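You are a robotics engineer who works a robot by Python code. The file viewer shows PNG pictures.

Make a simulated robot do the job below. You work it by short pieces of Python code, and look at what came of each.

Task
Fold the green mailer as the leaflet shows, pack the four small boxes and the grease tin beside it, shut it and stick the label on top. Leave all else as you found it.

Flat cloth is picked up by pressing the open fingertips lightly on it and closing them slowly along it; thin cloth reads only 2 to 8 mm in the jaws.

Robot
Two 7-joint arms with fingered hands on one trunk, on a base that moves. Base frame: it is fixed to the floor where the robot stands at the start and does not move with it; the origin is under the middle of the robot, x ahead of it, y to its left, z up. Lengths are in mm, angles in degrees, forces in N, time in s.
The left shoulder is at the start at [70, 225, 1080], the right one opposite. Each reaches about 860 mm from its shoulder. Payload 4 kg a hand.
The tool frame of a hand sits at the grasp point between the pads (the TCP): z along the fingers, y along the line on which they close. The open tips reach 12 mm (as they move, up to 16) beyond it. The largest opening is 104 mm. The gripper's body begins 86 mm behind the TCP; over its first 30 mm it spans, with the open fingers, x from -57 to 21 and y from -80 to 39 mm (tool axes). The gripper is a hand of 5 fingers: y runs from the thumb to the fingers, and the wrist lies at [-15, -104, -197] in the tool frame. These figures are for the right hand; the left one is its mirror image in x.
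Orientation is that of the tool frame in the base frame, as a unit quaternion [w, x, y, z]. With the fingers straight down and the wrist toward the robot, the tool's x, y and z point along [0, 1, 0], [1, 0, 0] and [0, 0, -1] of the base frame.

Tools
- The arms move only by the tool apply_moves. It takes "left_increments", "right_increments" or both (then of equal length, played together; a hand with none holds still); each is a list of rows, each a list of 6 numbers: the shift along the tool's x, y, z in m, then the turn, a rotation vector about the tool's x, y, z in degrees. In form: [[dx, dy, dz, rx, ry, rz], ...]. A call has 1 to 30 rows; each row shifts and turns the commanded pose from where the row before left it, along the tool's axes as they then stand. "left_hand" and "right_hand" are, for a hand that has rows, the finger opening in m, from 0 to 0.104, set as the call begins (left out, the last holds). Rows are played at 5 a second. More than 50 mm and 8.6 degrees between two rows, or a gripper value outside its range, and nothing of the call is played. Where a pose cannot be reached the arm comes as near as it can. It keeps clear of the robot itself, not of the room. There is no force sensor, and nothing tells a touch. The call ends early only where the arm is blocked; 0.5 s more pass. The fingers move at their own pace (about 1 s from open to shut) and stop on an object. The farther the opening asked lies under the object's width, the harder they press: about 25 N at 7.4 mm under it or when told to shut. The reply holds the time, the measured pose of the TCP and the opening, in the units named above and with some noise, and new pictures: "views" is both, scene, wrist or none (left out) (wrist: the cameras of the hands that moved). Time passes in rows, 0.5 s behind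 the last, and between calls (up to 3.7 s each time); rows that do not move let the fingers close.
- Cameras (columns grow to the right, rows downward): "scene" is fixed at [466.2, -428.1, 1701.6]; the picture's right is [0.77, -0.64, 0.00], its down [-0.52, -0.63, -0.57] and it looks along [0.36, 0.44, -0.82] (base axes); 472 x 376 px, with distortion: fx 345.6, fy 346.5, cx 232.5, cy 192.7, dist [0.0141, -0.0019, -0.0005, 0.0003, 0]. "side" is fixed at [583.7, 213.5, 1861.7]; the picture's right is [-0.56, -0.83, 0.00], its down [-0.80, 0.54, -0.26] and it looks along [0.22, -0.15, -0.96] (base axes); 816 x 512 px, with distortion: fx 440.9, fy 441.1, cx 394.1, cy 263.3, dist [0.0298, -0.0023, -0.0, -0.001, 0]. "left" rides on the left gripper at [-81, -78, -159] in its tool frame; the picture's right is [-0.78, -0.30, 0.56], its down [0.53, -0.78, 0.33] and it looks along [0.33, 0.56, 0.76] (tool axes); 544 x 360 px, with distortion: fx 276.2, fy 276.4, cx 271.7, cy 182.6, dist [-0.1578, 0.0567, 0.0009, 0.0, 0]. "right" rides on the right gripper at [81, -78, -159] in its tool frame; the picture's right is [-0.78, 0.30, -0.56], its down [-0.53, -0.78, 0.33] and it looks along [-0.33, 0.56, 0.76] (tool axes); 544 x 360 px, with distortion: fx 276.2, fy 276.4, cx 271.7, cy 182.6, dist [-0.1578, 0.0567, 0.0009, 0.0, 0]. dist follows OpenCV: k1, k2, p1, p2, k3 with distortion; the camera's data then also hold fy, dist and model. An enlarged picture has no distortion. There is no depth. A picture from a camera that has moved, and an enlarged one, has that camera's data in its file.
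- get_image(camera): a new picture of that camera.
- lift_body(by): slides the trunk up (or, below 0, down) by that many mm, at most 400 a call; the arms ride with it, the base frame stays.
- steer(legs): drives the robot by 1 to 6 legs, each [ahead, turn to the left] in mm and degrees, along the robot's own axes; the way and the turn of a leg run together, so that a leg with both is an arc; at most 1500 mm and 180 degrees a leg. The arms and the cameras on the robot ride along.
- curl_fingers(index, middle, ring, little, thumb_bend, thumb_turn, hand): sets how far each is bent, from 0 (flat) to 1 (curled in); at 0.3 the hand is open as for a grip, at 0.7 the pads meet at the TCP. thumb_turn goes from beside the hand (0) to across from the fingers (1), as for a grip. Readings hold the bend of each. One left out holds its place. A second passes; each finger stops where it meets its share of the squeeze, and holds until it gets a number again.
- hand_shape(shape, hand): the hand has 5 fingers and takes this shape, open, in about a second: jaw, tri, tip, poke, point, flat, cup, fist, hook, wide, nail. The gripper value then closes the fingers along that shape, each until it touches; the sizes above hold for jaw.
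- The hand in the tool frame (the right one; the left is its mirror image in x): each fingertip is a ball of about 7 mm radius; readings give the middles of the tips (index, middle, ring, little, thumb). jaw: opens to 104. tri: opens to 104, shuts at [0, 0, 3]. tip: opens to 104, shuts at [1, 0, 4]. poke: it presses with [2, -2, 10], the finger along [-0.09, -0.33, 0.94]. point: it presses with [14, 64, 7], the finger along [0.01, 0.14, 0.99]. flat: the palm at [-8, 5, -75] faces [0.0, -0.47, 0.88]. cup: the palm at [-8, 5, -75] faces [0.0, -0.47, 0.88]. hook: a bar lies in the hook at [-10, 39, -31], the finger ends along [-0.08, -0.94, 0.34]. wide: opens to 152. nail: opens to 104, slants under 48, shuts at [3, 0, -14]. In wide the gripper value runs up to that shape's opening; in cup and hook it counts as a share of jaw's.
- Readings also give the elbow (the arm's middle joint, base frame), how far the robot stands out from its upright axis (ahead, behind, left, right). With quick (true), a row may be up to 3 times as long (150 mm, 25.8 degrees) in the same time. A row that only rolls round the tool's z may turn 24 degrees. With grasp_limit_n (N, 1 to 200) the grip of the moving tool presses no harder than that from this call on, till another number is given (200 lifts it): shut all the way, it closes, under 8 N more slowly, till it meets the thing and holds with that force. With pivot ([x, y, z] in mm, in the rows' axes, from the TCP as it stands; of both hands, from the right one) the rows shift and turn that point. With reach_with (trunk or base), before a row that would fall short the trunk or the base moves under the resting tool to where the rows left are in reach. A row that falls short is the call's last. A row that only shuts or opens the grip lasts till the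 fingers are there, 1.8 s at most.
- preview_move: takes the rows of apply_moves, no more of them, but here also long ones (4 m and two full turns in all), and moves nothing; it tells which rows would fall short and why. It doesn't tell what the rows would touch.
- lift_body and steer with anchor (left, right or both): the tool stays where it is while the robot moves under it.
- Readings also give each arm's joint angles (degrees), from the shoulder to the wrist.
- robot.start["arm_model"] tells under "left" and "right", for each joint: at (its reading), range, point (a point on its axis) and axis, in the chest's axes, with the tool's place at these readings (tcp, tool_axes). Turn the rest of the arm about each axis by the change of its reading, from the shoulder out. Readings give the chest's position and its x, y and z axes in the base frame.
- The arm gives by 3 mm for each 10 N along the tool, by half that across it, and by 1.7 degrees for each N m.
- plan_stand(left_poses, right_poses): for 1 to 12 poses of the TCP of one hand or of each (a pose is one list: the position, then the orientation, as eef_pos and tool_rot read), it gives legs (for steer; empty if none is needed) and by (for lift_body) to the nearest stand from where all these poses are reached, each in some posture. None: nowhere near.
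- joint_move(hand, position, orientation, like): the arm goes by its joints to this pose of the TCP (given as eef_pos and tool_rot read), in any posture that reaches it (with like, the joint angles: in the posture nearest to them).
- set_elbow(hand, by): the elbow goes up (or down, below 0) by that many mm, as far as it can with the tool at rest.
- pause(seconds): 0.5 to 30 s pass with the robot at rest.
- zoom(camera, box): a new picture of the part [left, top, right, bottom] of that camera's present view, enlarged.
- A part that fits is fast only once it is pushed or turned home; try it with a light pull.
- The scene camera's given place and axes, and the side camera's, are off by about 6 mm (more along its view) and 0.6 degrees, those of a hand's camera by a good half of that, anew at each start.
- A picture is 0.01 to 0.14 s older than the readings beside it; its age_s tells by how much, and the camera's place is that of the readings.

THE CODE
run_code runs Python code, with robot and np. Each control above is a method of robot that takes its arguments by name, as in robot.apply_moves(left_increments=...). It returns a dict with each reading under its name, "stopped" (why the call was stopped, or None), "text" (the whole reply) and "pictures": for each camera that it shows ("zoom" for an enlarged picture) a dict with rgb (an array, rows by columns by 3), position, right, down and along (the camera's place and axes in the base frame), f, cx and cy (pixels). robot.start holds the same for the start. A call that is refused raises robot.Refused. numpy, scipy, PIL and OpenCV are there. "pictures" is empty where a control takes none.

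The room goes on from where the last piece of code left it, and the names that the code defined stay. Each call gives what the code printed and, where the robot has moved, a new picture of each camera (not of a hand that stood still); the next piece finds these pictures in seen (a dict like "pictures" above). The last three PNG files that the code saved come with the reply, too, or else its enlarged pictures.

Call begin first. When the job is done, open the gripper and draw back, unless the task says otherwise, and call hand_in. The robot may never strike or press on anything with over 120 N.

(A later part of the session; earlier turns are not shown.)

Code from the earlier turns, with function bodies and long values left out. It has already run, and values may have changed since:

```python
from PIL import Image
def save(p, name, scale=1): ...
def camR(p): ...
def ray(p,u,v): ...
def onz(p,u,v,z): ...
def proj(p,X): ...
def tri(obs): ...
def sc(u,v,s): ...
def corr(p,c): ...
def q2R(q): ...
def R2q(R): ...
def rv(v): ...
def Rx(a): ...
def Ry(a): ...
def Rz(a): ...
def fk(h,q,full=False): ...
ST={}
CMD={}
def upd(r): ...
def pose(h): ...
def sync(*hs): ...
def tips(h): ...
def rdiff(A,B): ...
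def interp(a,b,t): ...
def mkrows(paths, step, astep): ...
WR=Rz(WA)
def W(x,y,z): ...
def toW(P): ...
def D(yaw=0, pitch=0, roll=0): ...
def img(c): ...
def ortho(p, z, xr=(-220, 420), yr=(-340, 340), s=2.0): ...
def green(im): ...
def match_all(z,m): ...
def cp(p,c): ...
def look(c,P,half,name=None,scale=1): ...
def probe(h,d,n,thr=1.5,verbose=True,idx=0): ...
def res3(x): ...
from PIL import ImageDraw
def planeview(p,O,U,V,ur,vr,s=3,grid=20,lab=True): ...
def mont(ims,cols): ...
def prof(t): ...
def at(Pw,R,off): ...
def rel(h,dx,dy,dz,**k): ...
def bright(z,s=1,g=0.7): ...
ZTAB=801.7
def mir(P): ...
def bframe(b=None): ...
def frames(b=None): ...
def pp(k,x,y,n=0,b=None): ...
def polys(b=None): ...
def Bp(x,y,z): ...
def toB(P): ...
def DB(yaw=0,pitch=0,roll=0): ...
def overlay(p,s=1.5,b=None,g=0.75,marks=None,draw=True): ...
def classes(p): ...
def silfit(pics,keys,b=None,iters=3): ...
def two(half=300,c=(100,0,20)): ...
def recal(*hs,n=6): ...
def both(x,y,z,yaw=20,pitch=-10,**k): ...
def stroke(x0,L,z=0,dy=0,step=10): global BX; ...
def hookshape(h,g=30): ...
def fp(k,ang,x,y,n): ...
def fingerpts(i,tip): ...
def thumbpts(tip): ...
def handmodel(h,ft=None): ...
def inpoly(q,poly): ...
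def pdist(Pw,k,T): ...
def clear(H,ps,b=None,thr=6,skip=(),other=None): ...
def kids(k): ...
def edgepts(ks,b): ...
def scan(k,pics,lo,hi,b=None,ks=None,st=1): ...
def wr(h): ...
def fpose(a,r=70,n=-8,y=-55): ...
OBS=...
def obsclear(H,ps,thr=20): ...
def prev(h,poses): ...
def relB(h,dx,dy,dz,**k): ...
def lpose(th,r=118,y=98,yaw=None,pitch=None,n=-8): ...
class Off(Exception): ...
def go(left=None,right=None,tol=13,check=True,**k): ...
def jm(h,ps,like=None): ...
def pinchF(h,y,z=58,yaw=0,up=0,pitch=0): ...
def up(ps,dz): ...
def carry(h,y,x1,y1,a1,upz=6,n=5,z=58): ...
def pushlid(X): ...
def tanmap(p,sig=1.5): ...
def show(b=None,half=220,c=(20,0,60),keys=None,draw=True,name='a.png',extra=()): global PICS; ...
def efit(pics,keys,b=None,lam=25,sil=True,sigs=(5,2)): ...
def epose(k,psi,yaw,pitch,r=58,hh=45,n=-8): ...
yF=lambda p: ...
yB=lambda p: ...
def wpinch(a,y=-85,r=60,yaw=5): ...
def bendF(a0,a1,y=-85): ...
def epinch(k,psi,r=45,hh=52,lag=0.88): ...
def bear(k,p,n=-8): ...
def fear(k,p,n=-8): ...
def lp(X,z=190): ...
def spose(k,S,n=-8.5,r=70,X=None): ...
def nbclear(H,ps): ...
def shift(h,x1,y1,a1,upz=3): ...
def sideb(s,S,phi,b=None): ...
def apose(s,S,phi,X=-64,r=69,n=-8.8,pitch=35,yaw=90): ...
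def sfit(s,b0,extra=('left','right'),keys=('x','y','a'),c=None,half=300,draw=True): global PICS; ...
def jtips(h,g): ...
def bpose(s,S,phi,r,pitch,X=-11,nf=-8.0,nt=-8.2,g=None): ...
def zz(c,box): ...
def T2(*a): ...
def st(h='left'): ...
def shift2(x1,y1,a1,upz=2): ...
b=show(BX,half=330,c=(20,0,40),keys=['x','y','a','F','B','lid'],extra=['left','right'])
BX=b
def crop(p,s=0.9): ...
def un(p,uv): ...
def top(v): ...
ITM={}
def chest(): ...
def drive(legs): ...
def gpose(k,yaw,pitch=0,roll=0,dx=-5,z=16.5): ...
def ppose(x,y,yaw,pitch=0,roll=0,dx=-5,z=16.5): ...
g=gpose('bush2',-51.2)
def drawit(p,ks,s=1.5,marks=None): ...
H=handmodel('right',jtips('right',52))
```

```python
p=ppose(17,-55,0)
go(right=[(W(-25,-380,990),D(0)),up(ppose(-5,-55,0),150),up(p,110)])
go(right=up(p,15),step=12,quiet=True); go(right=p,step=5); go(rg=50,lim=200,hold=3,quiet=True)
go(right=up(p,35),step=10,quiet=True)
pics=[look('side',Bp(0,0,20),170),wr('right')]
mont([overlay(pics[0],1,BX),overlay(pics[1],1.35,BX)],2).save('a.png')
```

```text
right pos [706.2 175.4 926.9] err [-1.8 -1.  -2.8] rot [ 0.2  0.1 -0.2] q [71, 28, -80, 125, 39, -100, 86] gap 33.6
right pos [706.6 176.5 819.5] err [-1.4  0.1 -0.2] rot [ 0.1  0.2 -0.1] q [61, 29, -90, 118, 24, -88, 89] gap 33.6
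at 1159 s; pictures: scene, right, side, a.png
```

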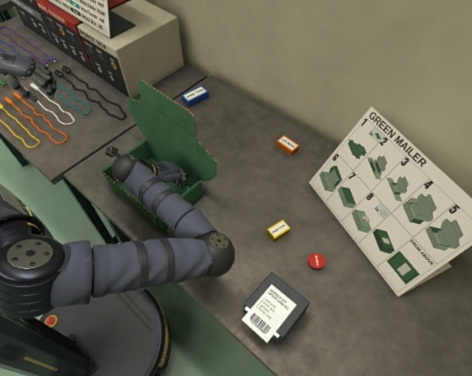

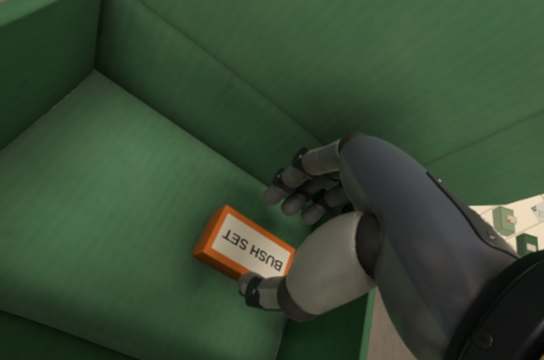

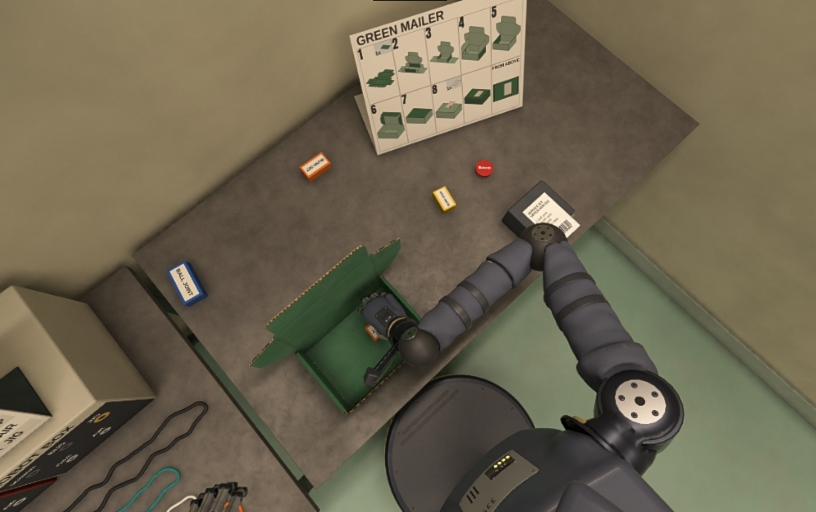

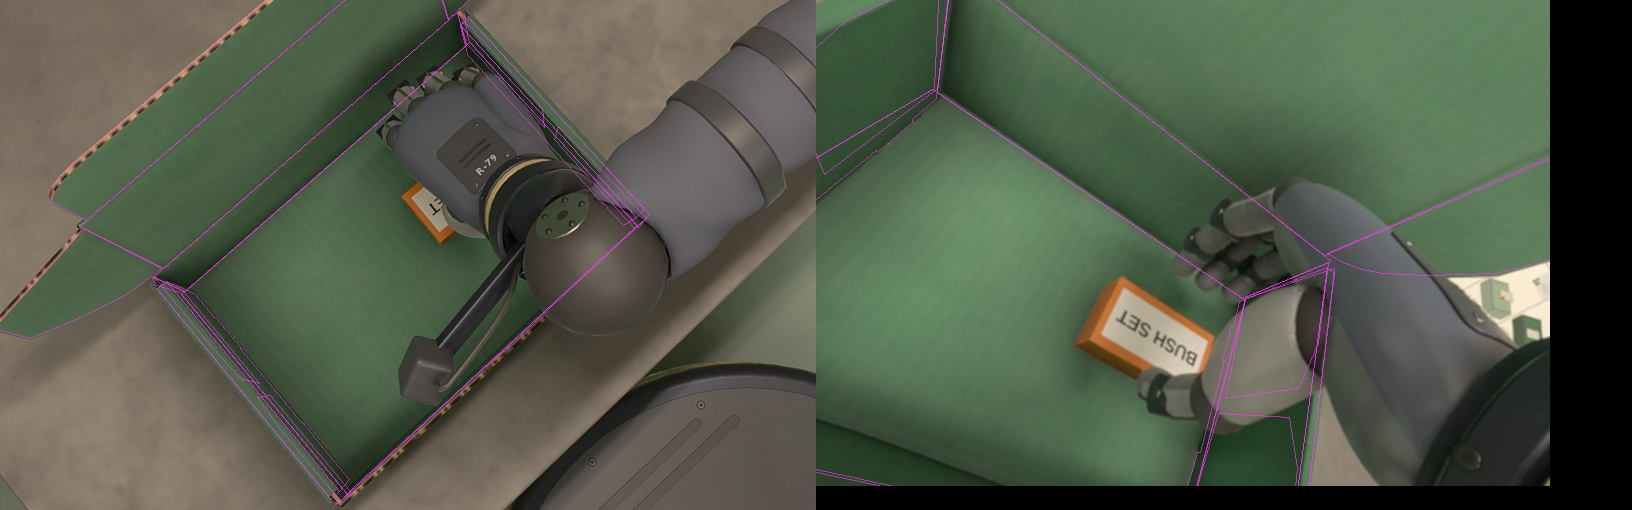

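```python
go(right=[up(ppose(0,-55,0),150),(W(-25,-380,990),D(0))],quiet=True)
upd(robot.hand_shape(shape='tri',hand='right')); go(rg=70,hold=2,quiet=True); print(ST['right_fingertips'])
g=gpose('tin',0,dx=0,z=14.5)
print(obsclear(handmodel('right'),g,30))
go(right=[up(g,150),up(g,50)])
p1=wr('right')
go(right=g,step=10,quiet=True); go(rg=0,lim=10,hold=5); print(ST['right_fingertips'])
go(right=up(g,30),step=8,quiet=True); print(ST['right_finger_gap'])
mont([drawit(p1,['tin','yellow'],1.4),drawit(wr('right'),['yellow'],1.4)],2).save('a.png')
```

```text
[[9.0, 41.3, 3.1], [-8.5, 40.9, 2.9], [-24.4, -7.0, -56.4], [-37.3, -7.5, -62.0], [0.2, -40.8, 3.4]]
ring1/tin:2
right pos [ 896.6 -276.8  864.8] err [ 1.5 -0.5 -1.4] rot [-0.   0.2  0.1] q [60, 72, -69, 77, 80, -43, 4] gap 70.2
right pos [ 896.9 -277.   814.6] err [ 1.8 -0.7 -1.6] rot [-0.   0.2  0.1] q [57, 69, -74, 73, 82, -36, 3] gap 37.2
[[8.2, 24.0, 3.4], [-8.0, 23.7, 4.3], [-25.3, -7.1, -63.7], [-36.0, -7.1, -67.7], [0.4, -28.1, 2.9]]
37.2
at 1174 s; pictures: scene, right, side, a.png
```

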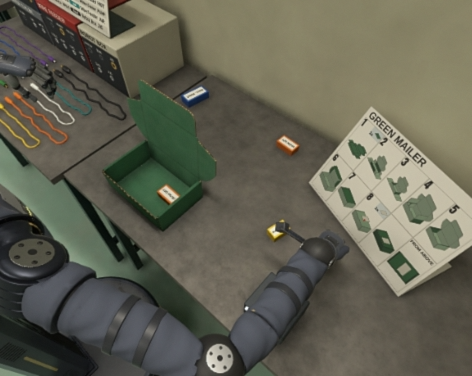

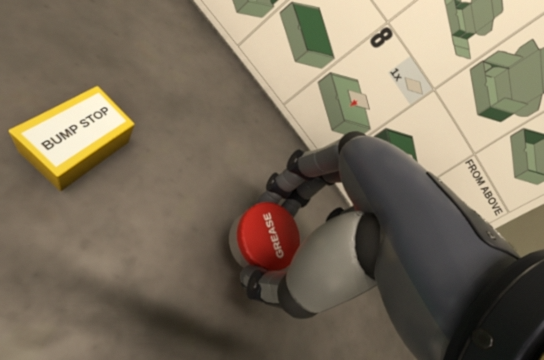

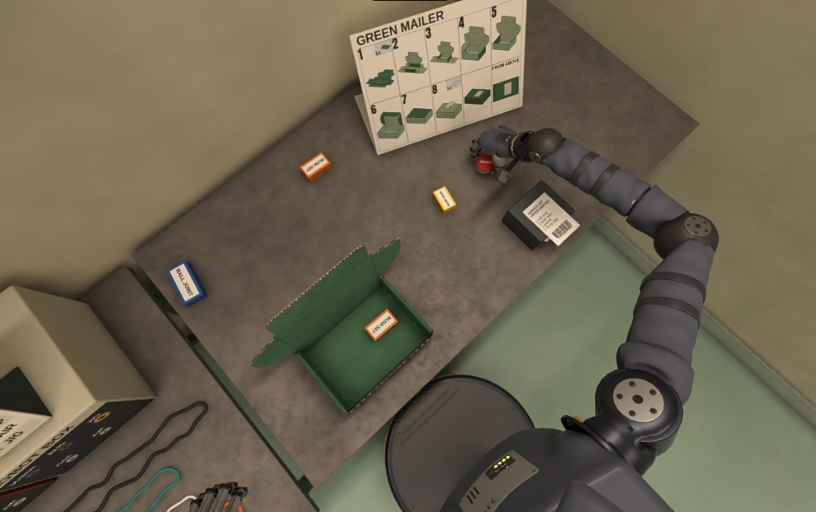

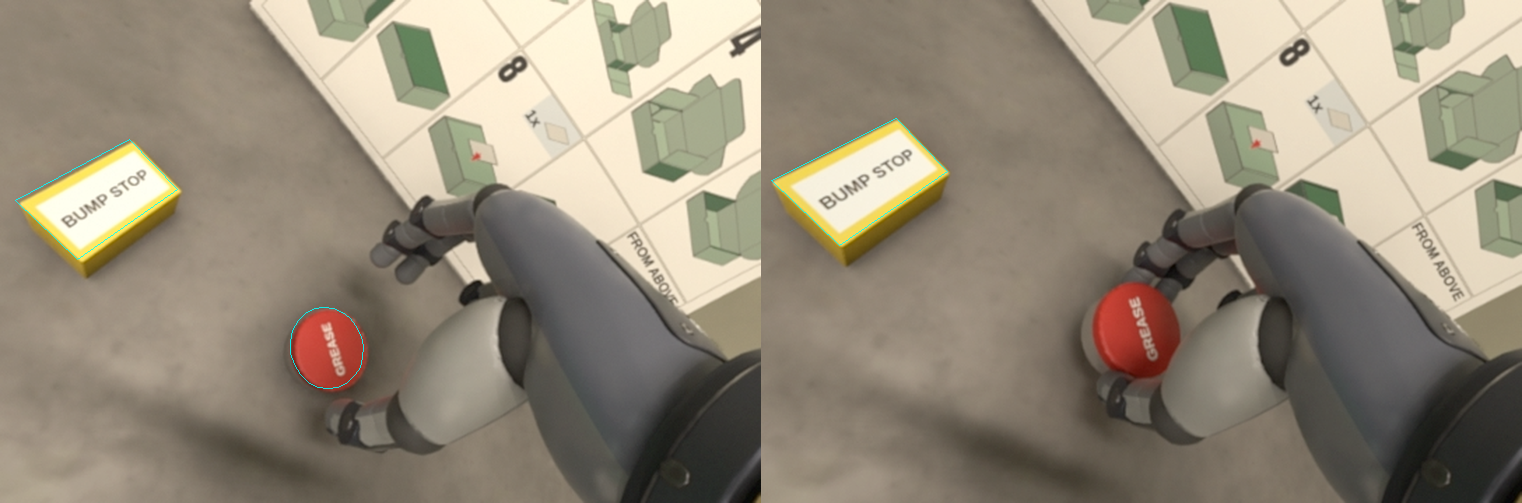

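```python
p=ppose(15,8,0,dx=0,z=14.0)
H=handmodel('right'); print(clear(H,p,BX,thr=14,skip=('base',)))
go(right=[up(g,150),(W(-25,-380,990),D(0)),up(ppose(-5,-30,0),150),up(p,110)])
print(ST['right_fingertips'])
go(right=up(p,15),step=12,quiet=True); go(right=p,step=5); go(rg=54,lim=200,hold=3,quiet=True)
go(right=up(p,35),step=10,quiet=True); go(right=up(ppose(-5,0,0),130),quiet=True)
upd(robot.hand_shape(shape='poke',hand='right')); print(ST['right_fingertips'])
pics=[look('side',Bp(0,0,20),170),wr('right')]
mont([overlay(pics[0],1,BX),overlay(pics[1],1.35,BX)],2).save('a.png')
```

```text
mid3/table:4 idx3/table:5 th3/table:5
right pos [696.1 232.2 925.7] err [-1.6 -1.3 -1.5] rot [ 0.1 -0.1 -0.1] q [78, 18, -87, 118, 42, -99, 94] gap 0.0
[[8.1, 3.5, 3.8], [-8.9, 1.8, 2.6], [-25.5, -4.2, -66.4], [-37.8, -6.4, -70.4], [-0.4, -5.5, 1.9]]
right pos [697.6 234.4 815.8] err [-0.1  0.9 -1.4] rot [ 0.   0.  -0.1] q [68, 18, -98, 111, 29, -89, 97] gap 0.0
[[1.6, 6.5, 5.9], [-9.2, -2.3, -45.1], [-25.1, -6.9, -52.3], [-39.1, -8.1, -56.7], [9.9, 0.5, -38.9]]
at 1190 s; pictures: scene, right, side, a.png
```

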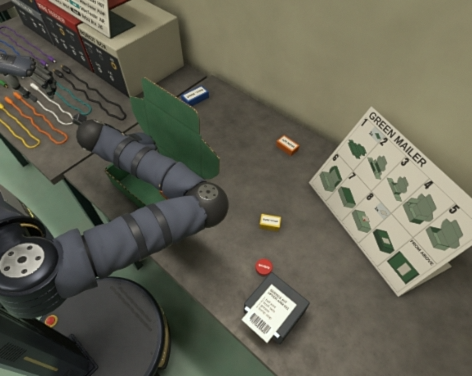

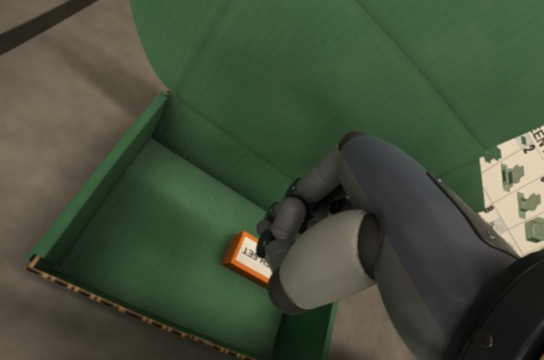

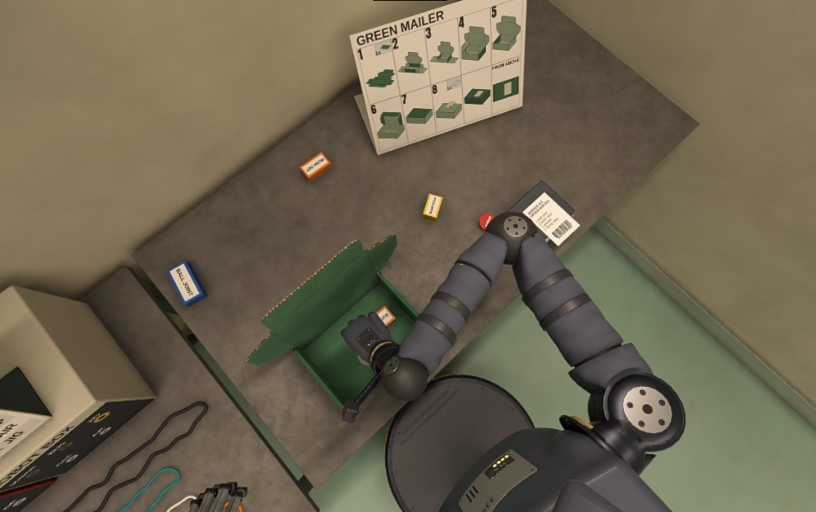

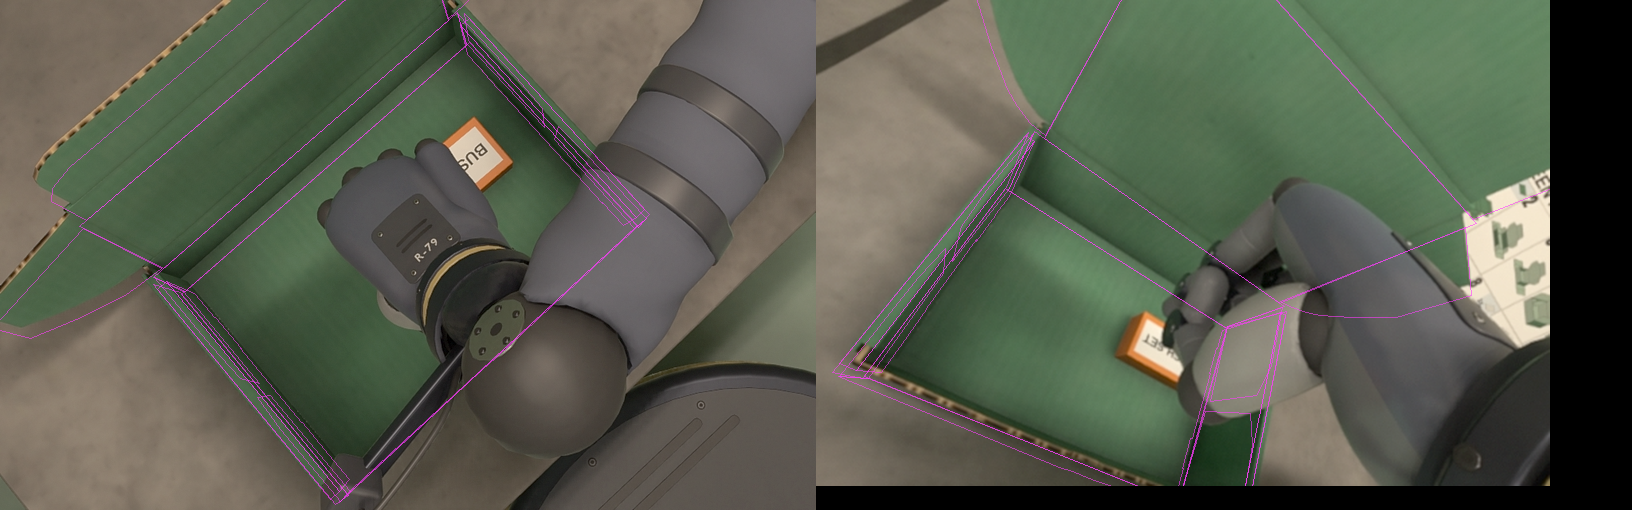

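```python
print(toW(np.array(ST['right_elbow'])) if 'right_elbow' in ST else ST.keys())
go(right=[(W(-70,-120,1000),D(20)),(W(-120,-250,1050),D(50,10))])
b=show(dict(BX,x=-14),half=330,c=(20,0,40),keys=['x','y','a','F','B','lid','dL','dR','T']); BX=b
pics=[look('side',W(30,-450,820),170),look('scene',W(30,-450,820),170)]
M=mont([Image.open('a.png').crop((0,0,816,512)),Image.open('a.png').crop((816,0,1454,512)),drawit(pics[0],['yellow','tin'],1),drawit(pics[1],['yellow','tin'],1.35)],2); M.save('a.png')
```

```text
[ -80.6 -321.5 1111.5]
Traceback (most recent call last):
  File "code137", line 2, in <module>
    go(right=[(W(-70,-120,1000),D(20)),(W(-120,-250,1050),D(50,10))])
    ~~^^^^^^^^^^^^^^^^^^^^^^^^^^^^^^^^^^^^^^^^^^^^^^^^^^^^^^^^^^^^^^^
  File "code59", line 13, in go
    if 'fall short' in t: raise Off('preview: '+t[:400])
                          ^^^^^^^^^^^^^^^^^^^^^^^^^^^^^^
Off: preview: right hand would fall short: row 2 (row 2: joint 4 at its end (1 is at the shoulder); short by 142.0 mm and 30.0 degrees; another posture of the arm reaches the last pose; with reach_with the robot looks for a place from which the rows are in reach)
right fingertips at the last pose, as now bent (base frame): [[622.0, -28.0, 1044.0], [622.0, -49.0, 1092.0], [633.0, -62.0, 1098.0], [643.0, -71.0, 1
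at 1190 s; pictures: scene, side
```

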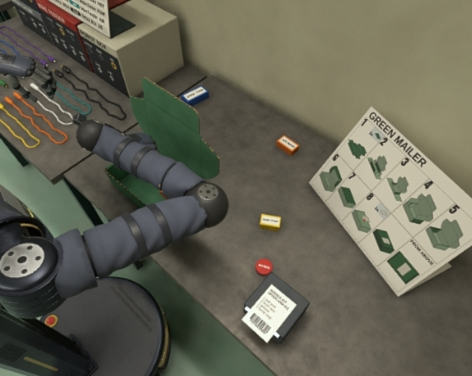

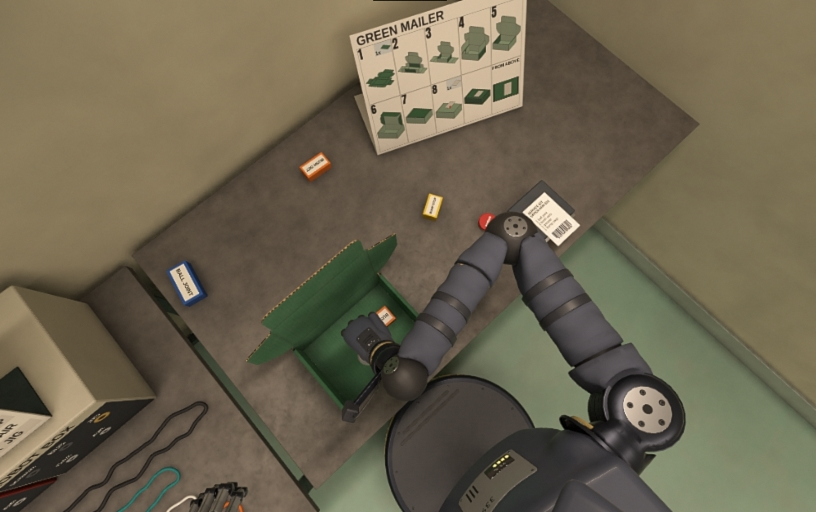

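```python
go(right=[(W(-30,-120,1000),D(0)),(W(-20,-330,1020),D(0)),(W(60,-620,1020),D(-10))])
b=show(dict(BX,x=-14),half=330,c=(20,0,40),keys=['x','y','a','F','B','lid','dL','dR','T']); BX=b
pics=[look('side',W(30,-450,820),170),look('scene',W(30,-450,820),170)]
M=mont([Image.open('a.png').crop((0,0,816,512)),Image.open('a.png').crop((816,0,1454,512)),drawit(pics[0],['yellow','tin'],1),drawit(wr('right'),['yellow','tin'],1.35)],2); M.save('a.png')
```

```text
right pos [ 852.4 -374.9 1018.4] err [ 0.5 -1.3 -1.6] rot [ 0.2 -0.1 -0.1] q [74, 84, -64, 78, 84, -63, 3] gap 0.0
{'x': -8.9, 'y': -4.8, 'a': -0.2, 'F': 87.9, 'B': 86.1, 'lid': -1.0, 'dL': 0.5, 'dR': -0.6, 'T': -1.0}
at 1196 s; pictures: scene, right, side, a.png
```

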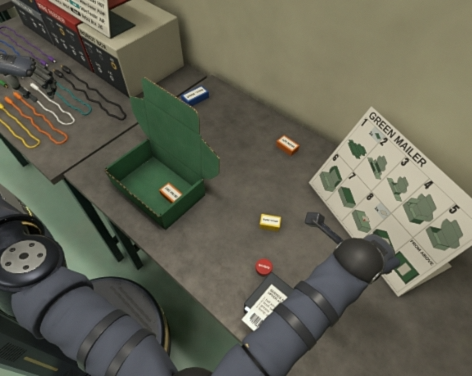

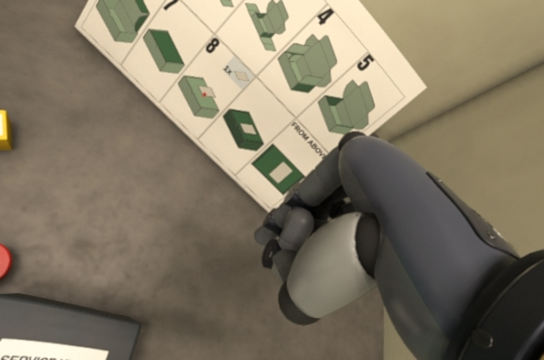

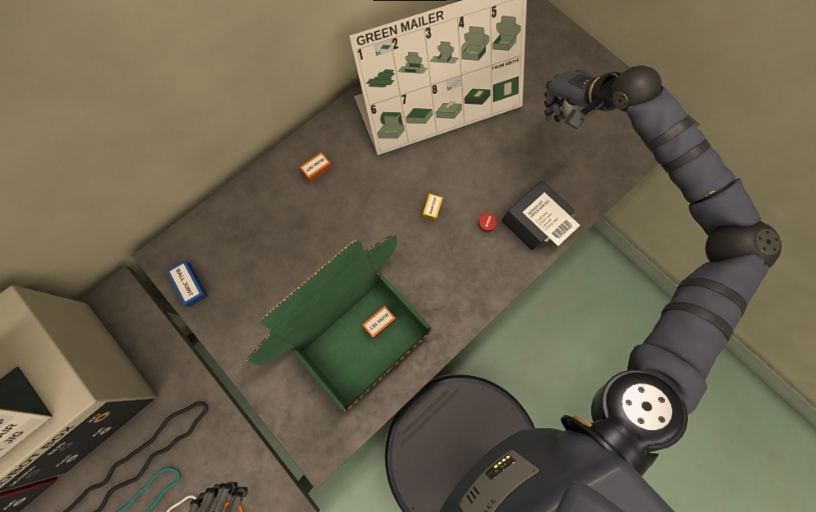

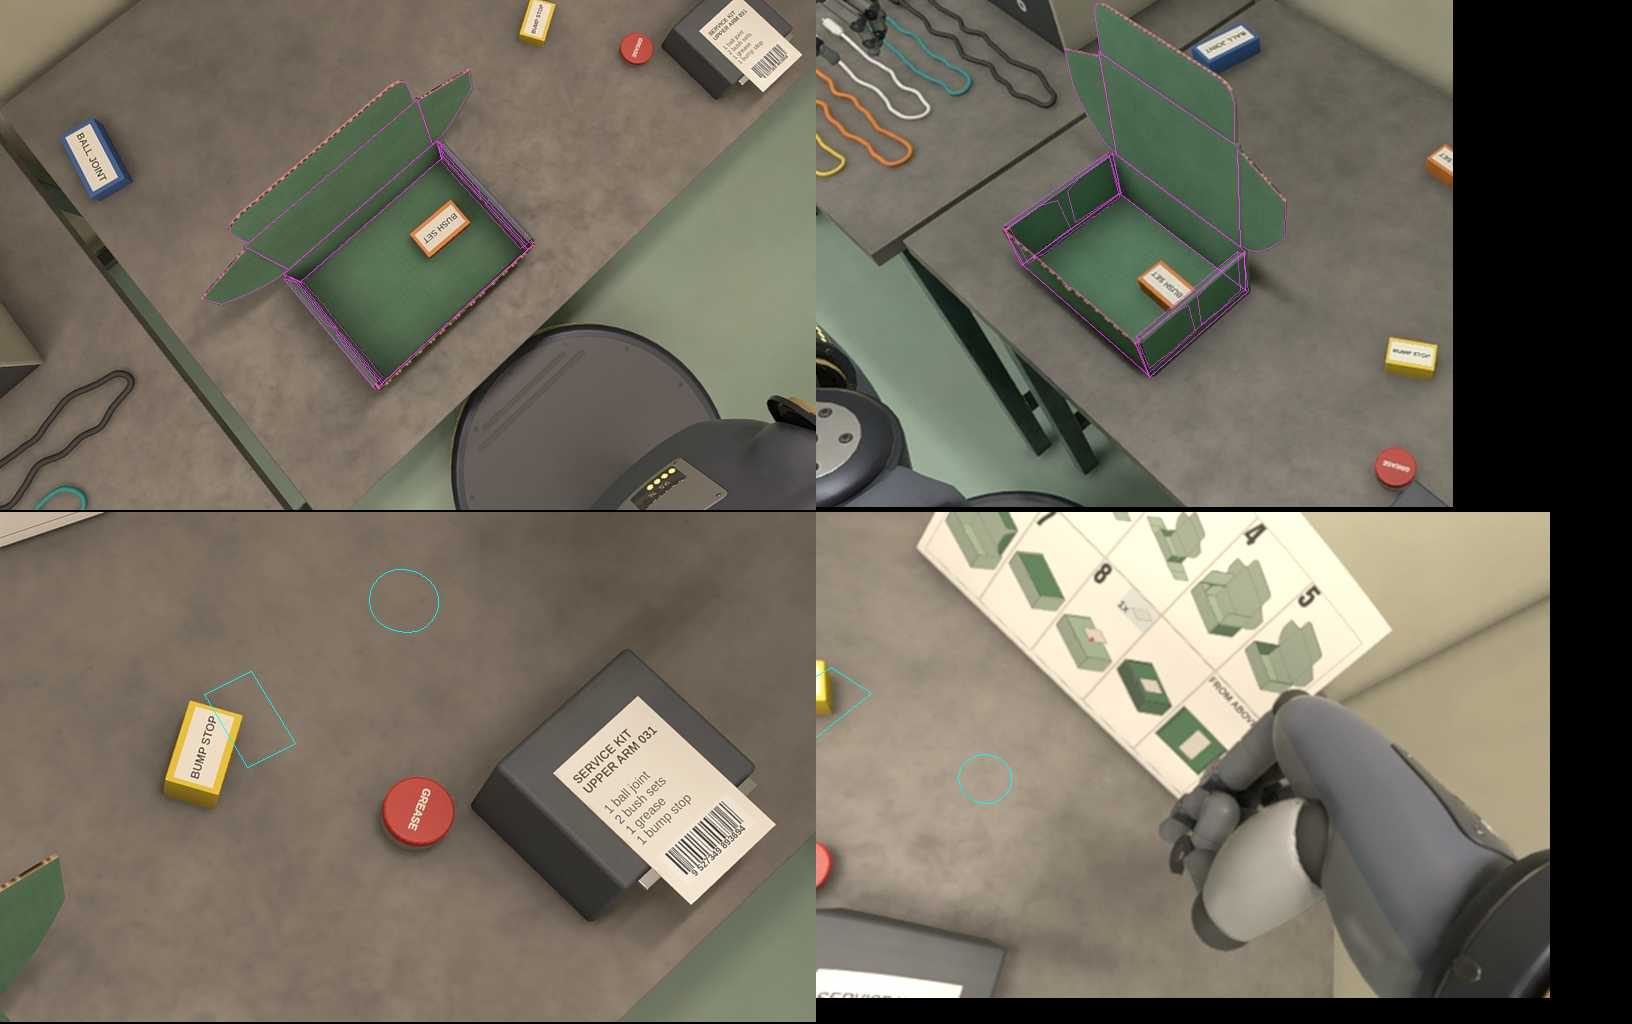

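```python
ps=pics[0]
t=toW(onz(ps,419,810-512,ZTAB+19.4)); print('tin',t); ITM['tin'][:2]=t[:2]
Y=np.array([toW(onz(ps,u,v-512,ZTAB+26.9)) for u,v in[(190,701),(242,716),(218,797),(166,783)]])[:,:2]; e=(Y[0]-Y[3]+Y[1]-Y[2])/2
ITM['yellow'][:3]=[*Y.mean(0),np.degrees(np.arctan2(e[1],e[0]))]; print(ITM['yellow'],np.linalg.norm(e))
print('disp top',[toW(onz(ps,u,v-512,ZTAB+68)).round() for u,v in[(628,649),(756,767),(628,889),(497,767)]])
print('disp bottom',[toW(onz(ps,u,v-512,ZTAB)).round() for u,v in[(471,805),(591,921)]])
print('label',[toW(onz(ps,u,v-512,ZTAB+68)).round() for u,v in[(638,697),(775,825),(691,904),(553,773)]])
pb=look('side',Bp(0,0,20),170); 
Q=[(452,200),(470,221),(428,257),(410,236)]
print('bush2 in box',np.mean([toB(onz(two(330,(20,0,40))[0],u,v,803+25.2)) for u,v in Q[:1]],0))
pp_=two(330,(20,0,40))[0]; print([toB(onz(pp_,u,v,803+25.2)).round() for u,v in Q])
Image.new('RGB',(8,8)).save('a.png')
```

```text
tin [   6.1 -432.1  821.1]
[ 127.8 -356.1  -58.7   57.3   35.3   26.9] 58.871450129942225
disp top [array([ -13., -586.,  870.]), array([-120., -586.,  870.]), array([-121., -469.,  870.]), array([ -12., -468.,  870.])]
disp bottom [array([ -12., -468.,  802.]), array([-119., -468.,  802.])]
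label [array([ -39., -567.,  870.]), array([-153., -566.,  870.]), array([-153., -491.,  870.]), array([ -38., -490.,  870.])]
bush2 in box [ 38.2 -93.   25.2]
[array([ 38., -93.,  25.]), array([  2., -92.,  25.]), array([  3., -21.,  25.]), array([ 39., -21.,  25.])]
at 1196 s; pictures: a.png
```

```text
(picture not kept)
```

```python
OBS['disp']=((-155,-10),(-588,-466),70); OBS.pop('tin'); OBS.pop('bush2'); OBS['yellow']=((98,158),(-392,-322),28)
go(right=(W(10,-430,1000),D(10)),quiet=True)
upd(robot.hand_shape(shape='jaw',hand='right')); go(rg=68,hold=2,quiet=True)
g=gpose('tin',10,dx=-5,z=13.5)
print(obsclear(handmodel('right'),g,40))
go(right=up(g,45)); p1=wr('right')
go(right=g,step=10,quiet=True); go(rg=0,lim=6,hold=8); print(ST['right_fingertips'])
go(right=up(g,12),step=4,quiet=True)
for i in range(3):
    upd(robot.pause(seconds=1.5)); print(ST['right_finger_gap'],ST['right_fingertips'])
mont([drawit(p1,['tin','yellow'],1.4),drawit(zz('right',[180,130,360,330]),['tin'],1.4)],2).save('a.png')
```

```text
th1/disp:22
right pos [ 769.  -190.4  858.9] err [-0.6  0.5 -1.3] rot [0.  0.  0.1] q [54, 88, -74, 112, 66, -36, 24] gap 68.4
right pos [ 768.7 -191.3  813.9] err [-0.9 -0.4 -1.3] rot [-0.1 -0.1  0.1] q [49, 84, -77, 108, 60, -31, 28] gap 35.3
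[[6.6, 24.0, 3.8], [-11.5, 24.9, 4.0], [-26.9, 18.6, 0.0], [-40.9, 20.8, -11.7], [1.0, -29.7, 2.8]]
35.2 [[6.6, 24.0, 3.8], [-11.5, 24.9, 4.0], [-26.9, 18.6, 0.0], [-40.9, 20.8, -11.7], [1.0, -29.7, 2.8]]
35.2 [[6.6, 24.0, 3.8], [-11.5, 24.9, 4.0], [-26.9, 18.6, 0.0], [-40.9, 20.8, -11.7], [1.0, -29.7, 2.8]]
35.2 [[6.6, 24.0, 3.8], [-11.5, 24.9, 4.0], [-26.9, 18.6, 0.0], [-40.9, 20.8, -11.7], [1.0, -29.7, 2.8]]
at 1212 s; pictures: scene, right, side, a.png
```

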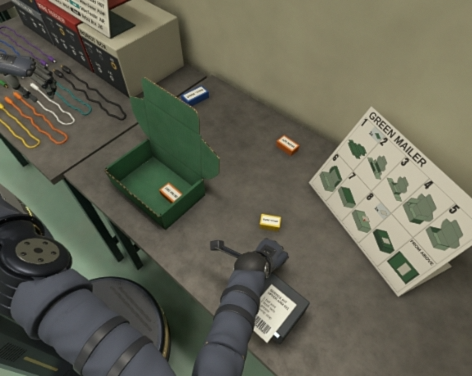

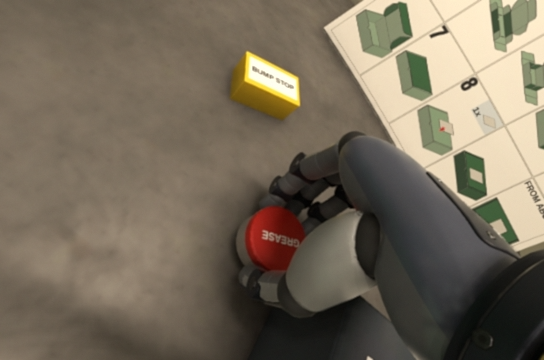

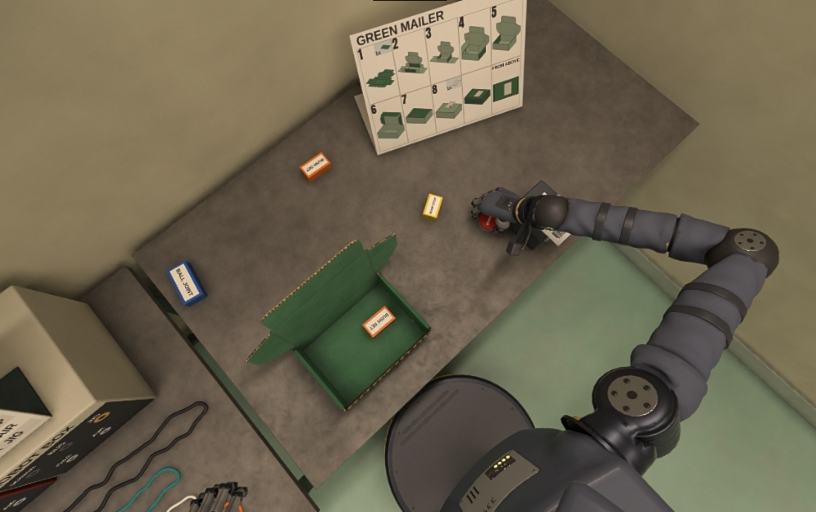

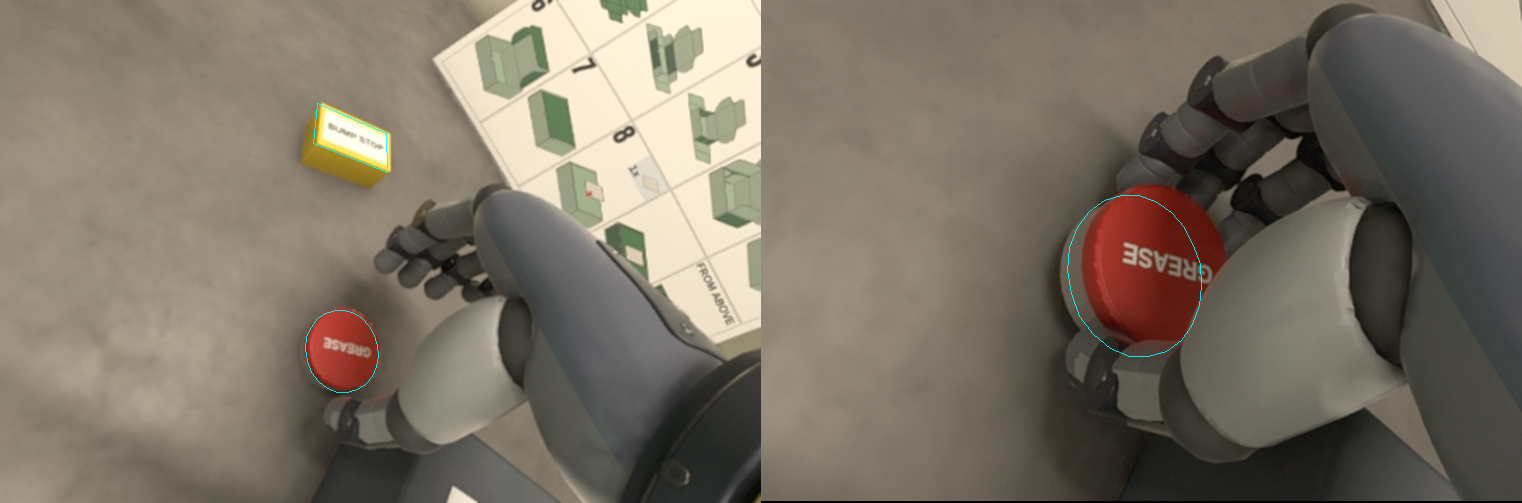

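```python
def ft(h='right'): print(ST[h+'_finger_gap'],[t for t in np.array(ST[h+'_fingertips'])[[0,1,2,4]].tolist()])
for y in (-380,-320,-260):
    go(right=(W(5,y,CMD['right'][0][2]),D(5)),step=10,quiet=True); ft()
go(right=up(CMD['right'],20),step=8,quiet=True); ft()
go(right=up(CMD['right'],-20),step=8,quiet=True); ft()
drawit(zz('right',[180,130,360,330]),[],1.4).save('a.png')
```

```text
35.2 [[6.6, 24.0, 3.8], [-11.5, 24.9, 4.0], [-26.9, 18.6, 0.0], [1.0, -29.7, 2.8]]
35.2 [[6.6, 24.0, 3.8], [-11.5, 24.9, 4.0], [-26.9, 18.6, 0.0], [1.0, -29.7, 2.8]]
35.2 [[6.6, 24.0, 3.8], [-11.5, 24.9, 4.0], [-26.9, 18.6, 0.0], [1.0, -29.7, 2.8]]
35.7 [[6.6, 24.0, 3.8], [-11.5, 24.9, 4.0], [-26.9, 18.6, 0.0], [1.0, -29.7, 2.8]]
35.7 [[6.6, 24.0, 3.8], [-11.5, 24.9, 4.0], [-26.9, 18.6, 0.0], [1.0, -29.7, 2.8]]
at 1219 s; pictures: scene, right, side, a.png
```

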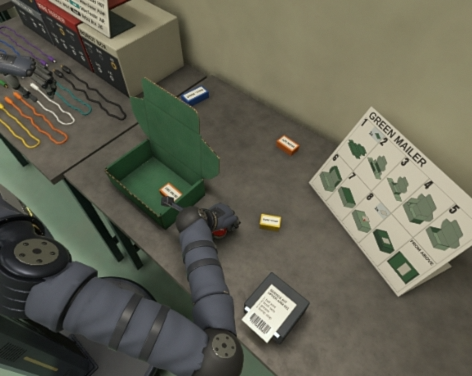

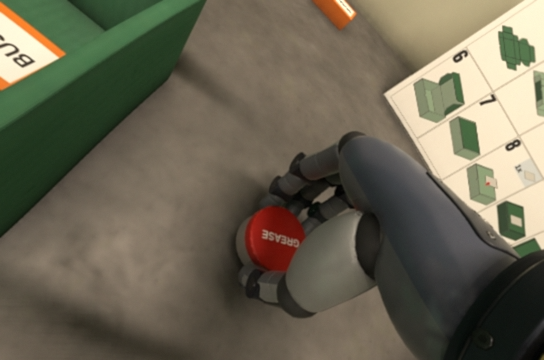

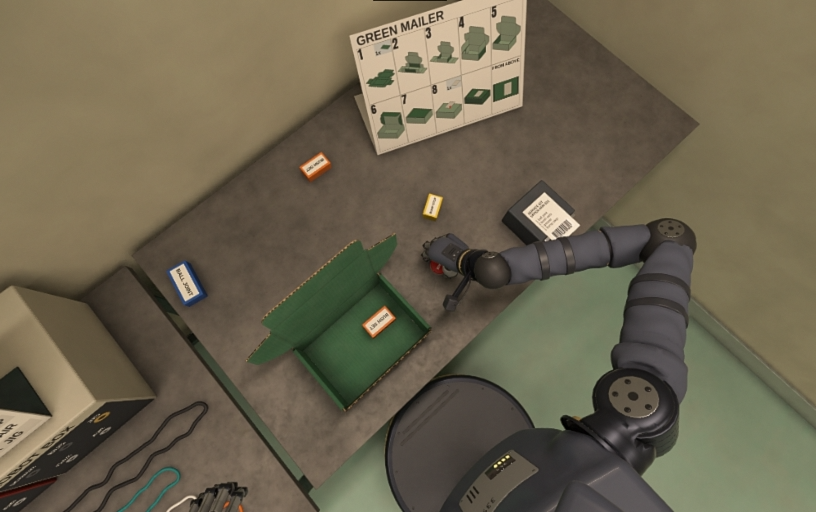

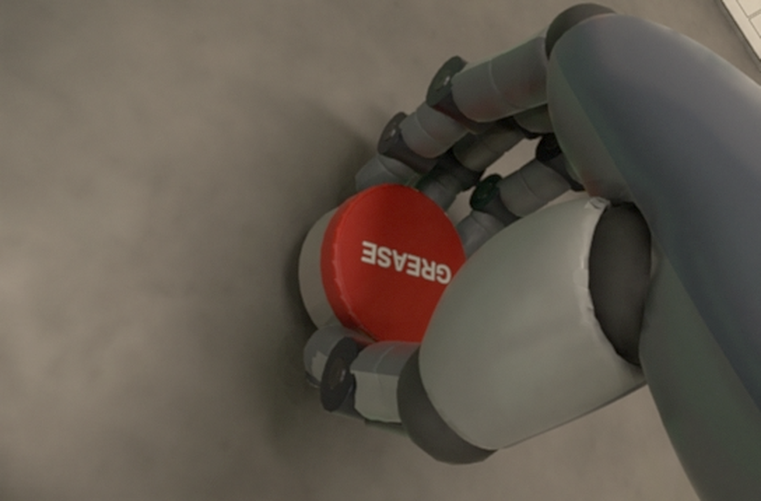

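```python
p=ppose(10,26,0,dx=-5,z=13.5)
H=handmodel('right',jtips('right',54)); print(clear(H,p,BX,thr=14,skip=('base',)))
go(right=[(W(-15,-230,925),D(0)),up(ppose(-5,-60,0),108),up(p,111)],step=14,quiet=True); ft()
go(right=up(p,15),step=10,quiet=True); ft(); go(right=p,step=4); p1=wr('right'); go(rg=52,lim=200,hold=4,quiet=True)
go(right=up(p,35),step=8,quiet=True); go(right=up(ppose(-5,0,0),130),quiet=True)
go(right=[(W(-20,-230,960),D(0))],quiet=True)
b=show(BX,half=250,c=(20,0,40),keys=['x','y','a','F','B','lid']); BX=b
```

```text
idx3/table:4 mid3/table:4 th3/table:5 ring3/table:8 mid1/B:12 mid2/B:12
36.6 [[5.7, 23.0, 4.5], [-9.8, 25.2, 3.8], [-26.9, 18.6, 0.0], [1.0, -29.7, 2.8]]
36.6 [[5.7, 23.0, 4.5], [-9.8, 25.2, 3.8], [-26.9, 18.6, 0.0], [1.0, -29.7, 2.8]]
right pos [699.3 258.8 816.1] err [-0.1  1.7 -0.6] rot [-0.1  0.1 -0.2] q [60, 14, -90, 107, 23, -92, 90] gap 36.9
{'x': -9.7, 'y': -5.1, 'a': 0.0, 'F': 88.2, 'B': 86.5, 'lid': -1.6}
at 1237 s; pictures: scene, right, side, a.png
```

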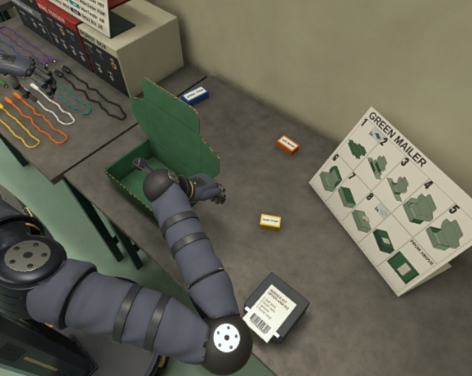

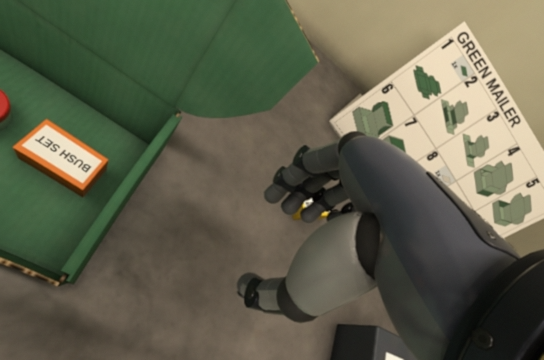

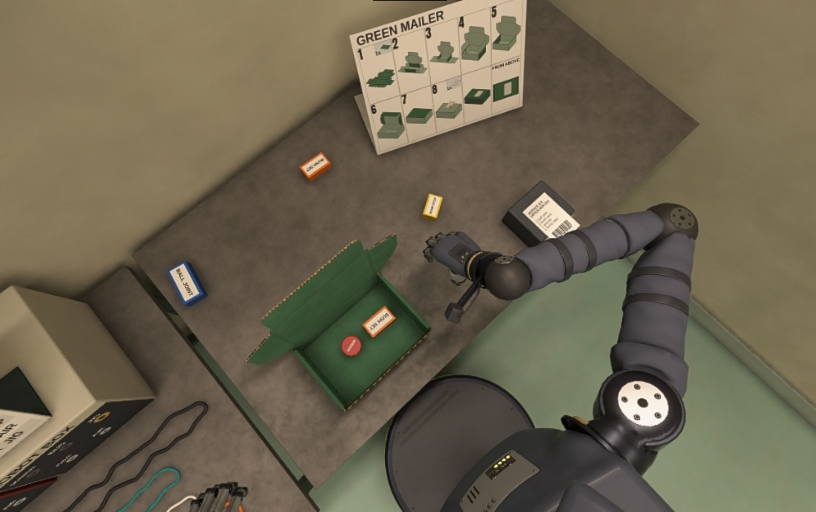

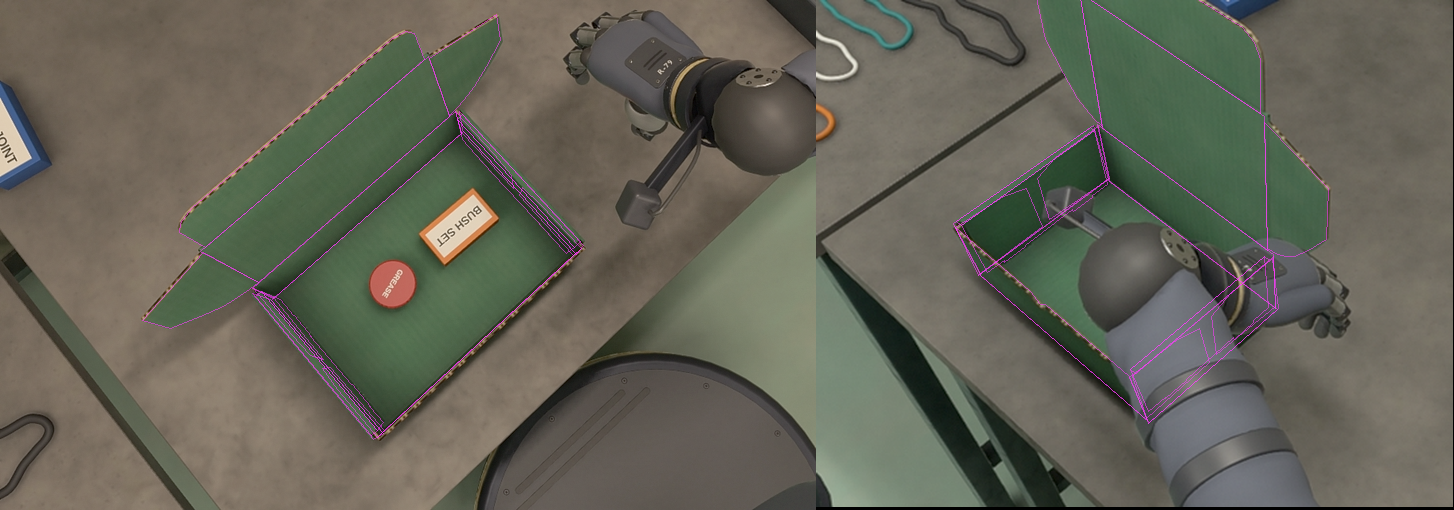

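```python
print('tin',toB(onz(PICS[0],392,284,803+19.4)),'bush',np.mean([toB(onz(PICS[0],u,v,803+25.2)) for u,v in[(474,187),(499,218),(445,266),(420,234)]],0))
g=gpose('yellow',-58.7,dx=-4,z=16.5)
H=handmodel('right',jtips('right',80)); OBS.pop('yellow'); print(obsclear(H,g,40),clear(H,g,BX,thr=30,skip=('base',)),clear(H,up(g,140),BX,thr=30))
p=ppose(0,76,0,dx=-4); print(clear(handmodel('right',jtips('right',66)),p,BX,thr=14,skip=('base',)))
print(prev('right',[(W(20,-330,960),D(-20)),up(g,140),g,up(g,140),(W(-10,-300,950),D(0)),up(p,120),p]))
go(right=[(W(20,-330,960),D(-20)),up(g,140),up(g,50)],rg=80); p1=wr('right')
go(right=g,step=10,quiet=True); go(rg=0,lim=7,hold=8); ft()
go(right=up(g,15),step=5,quiet=True); upd(robot.pause(seconds=1.5)); ft()
mont([drawit(p1,['yellow'],1.4),drawit(wr('right'),['yellow'],1.4)],2).save('a.png')
```

```text
tin [13.8 28.2 19.4] bush [ 11.  -57.7  25.2]
 idx3/table:6 mid3/table:6 th3/table:6 ring3/table:10 mid2/table:19 idx2/table:21 
idx3/table:7 mid3/table:7 th3/table:8 ring3/table:11
every row is in reach
right fingertips at the last pose, as now bent (base frame): [[713.0, 315.0, 813.0], [715.0, 298.0, 813.0], [719.0, 283.0, 816.0], [723.0, 267.0, 829.0], [648.0, 300.0, 814.0]]
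right pos [884.2 -97.4 866.5] err [ 0.7  2.6 -1.7] rot [ 0.1  0.1 -0. ] q [65, 47, -74, 92, 37, -95, 100] gap 77.8
right pos [882.5 -99.5 816.2] err [-1.   0.5 -2. ] rot [ 0.1  0.1 -0.2] q [60, 46, -74, 89, 33, -90, 102] gap 52.7
52.7 [[6.2, 32.5, 4.3], [-10.5, 33.9, 4.7], [-27.7, 31.9, -0.2], [0.7, -35.2, 2.9]]
52.2 [[6.2, 32.5, 4.3], [-10.5, 33.9, 4.7], [-28.2, 32.6, -0.2], [-0.1, -35.4, 3.6]]
at 1247 s; pictures: scene, right, side, a.png
```

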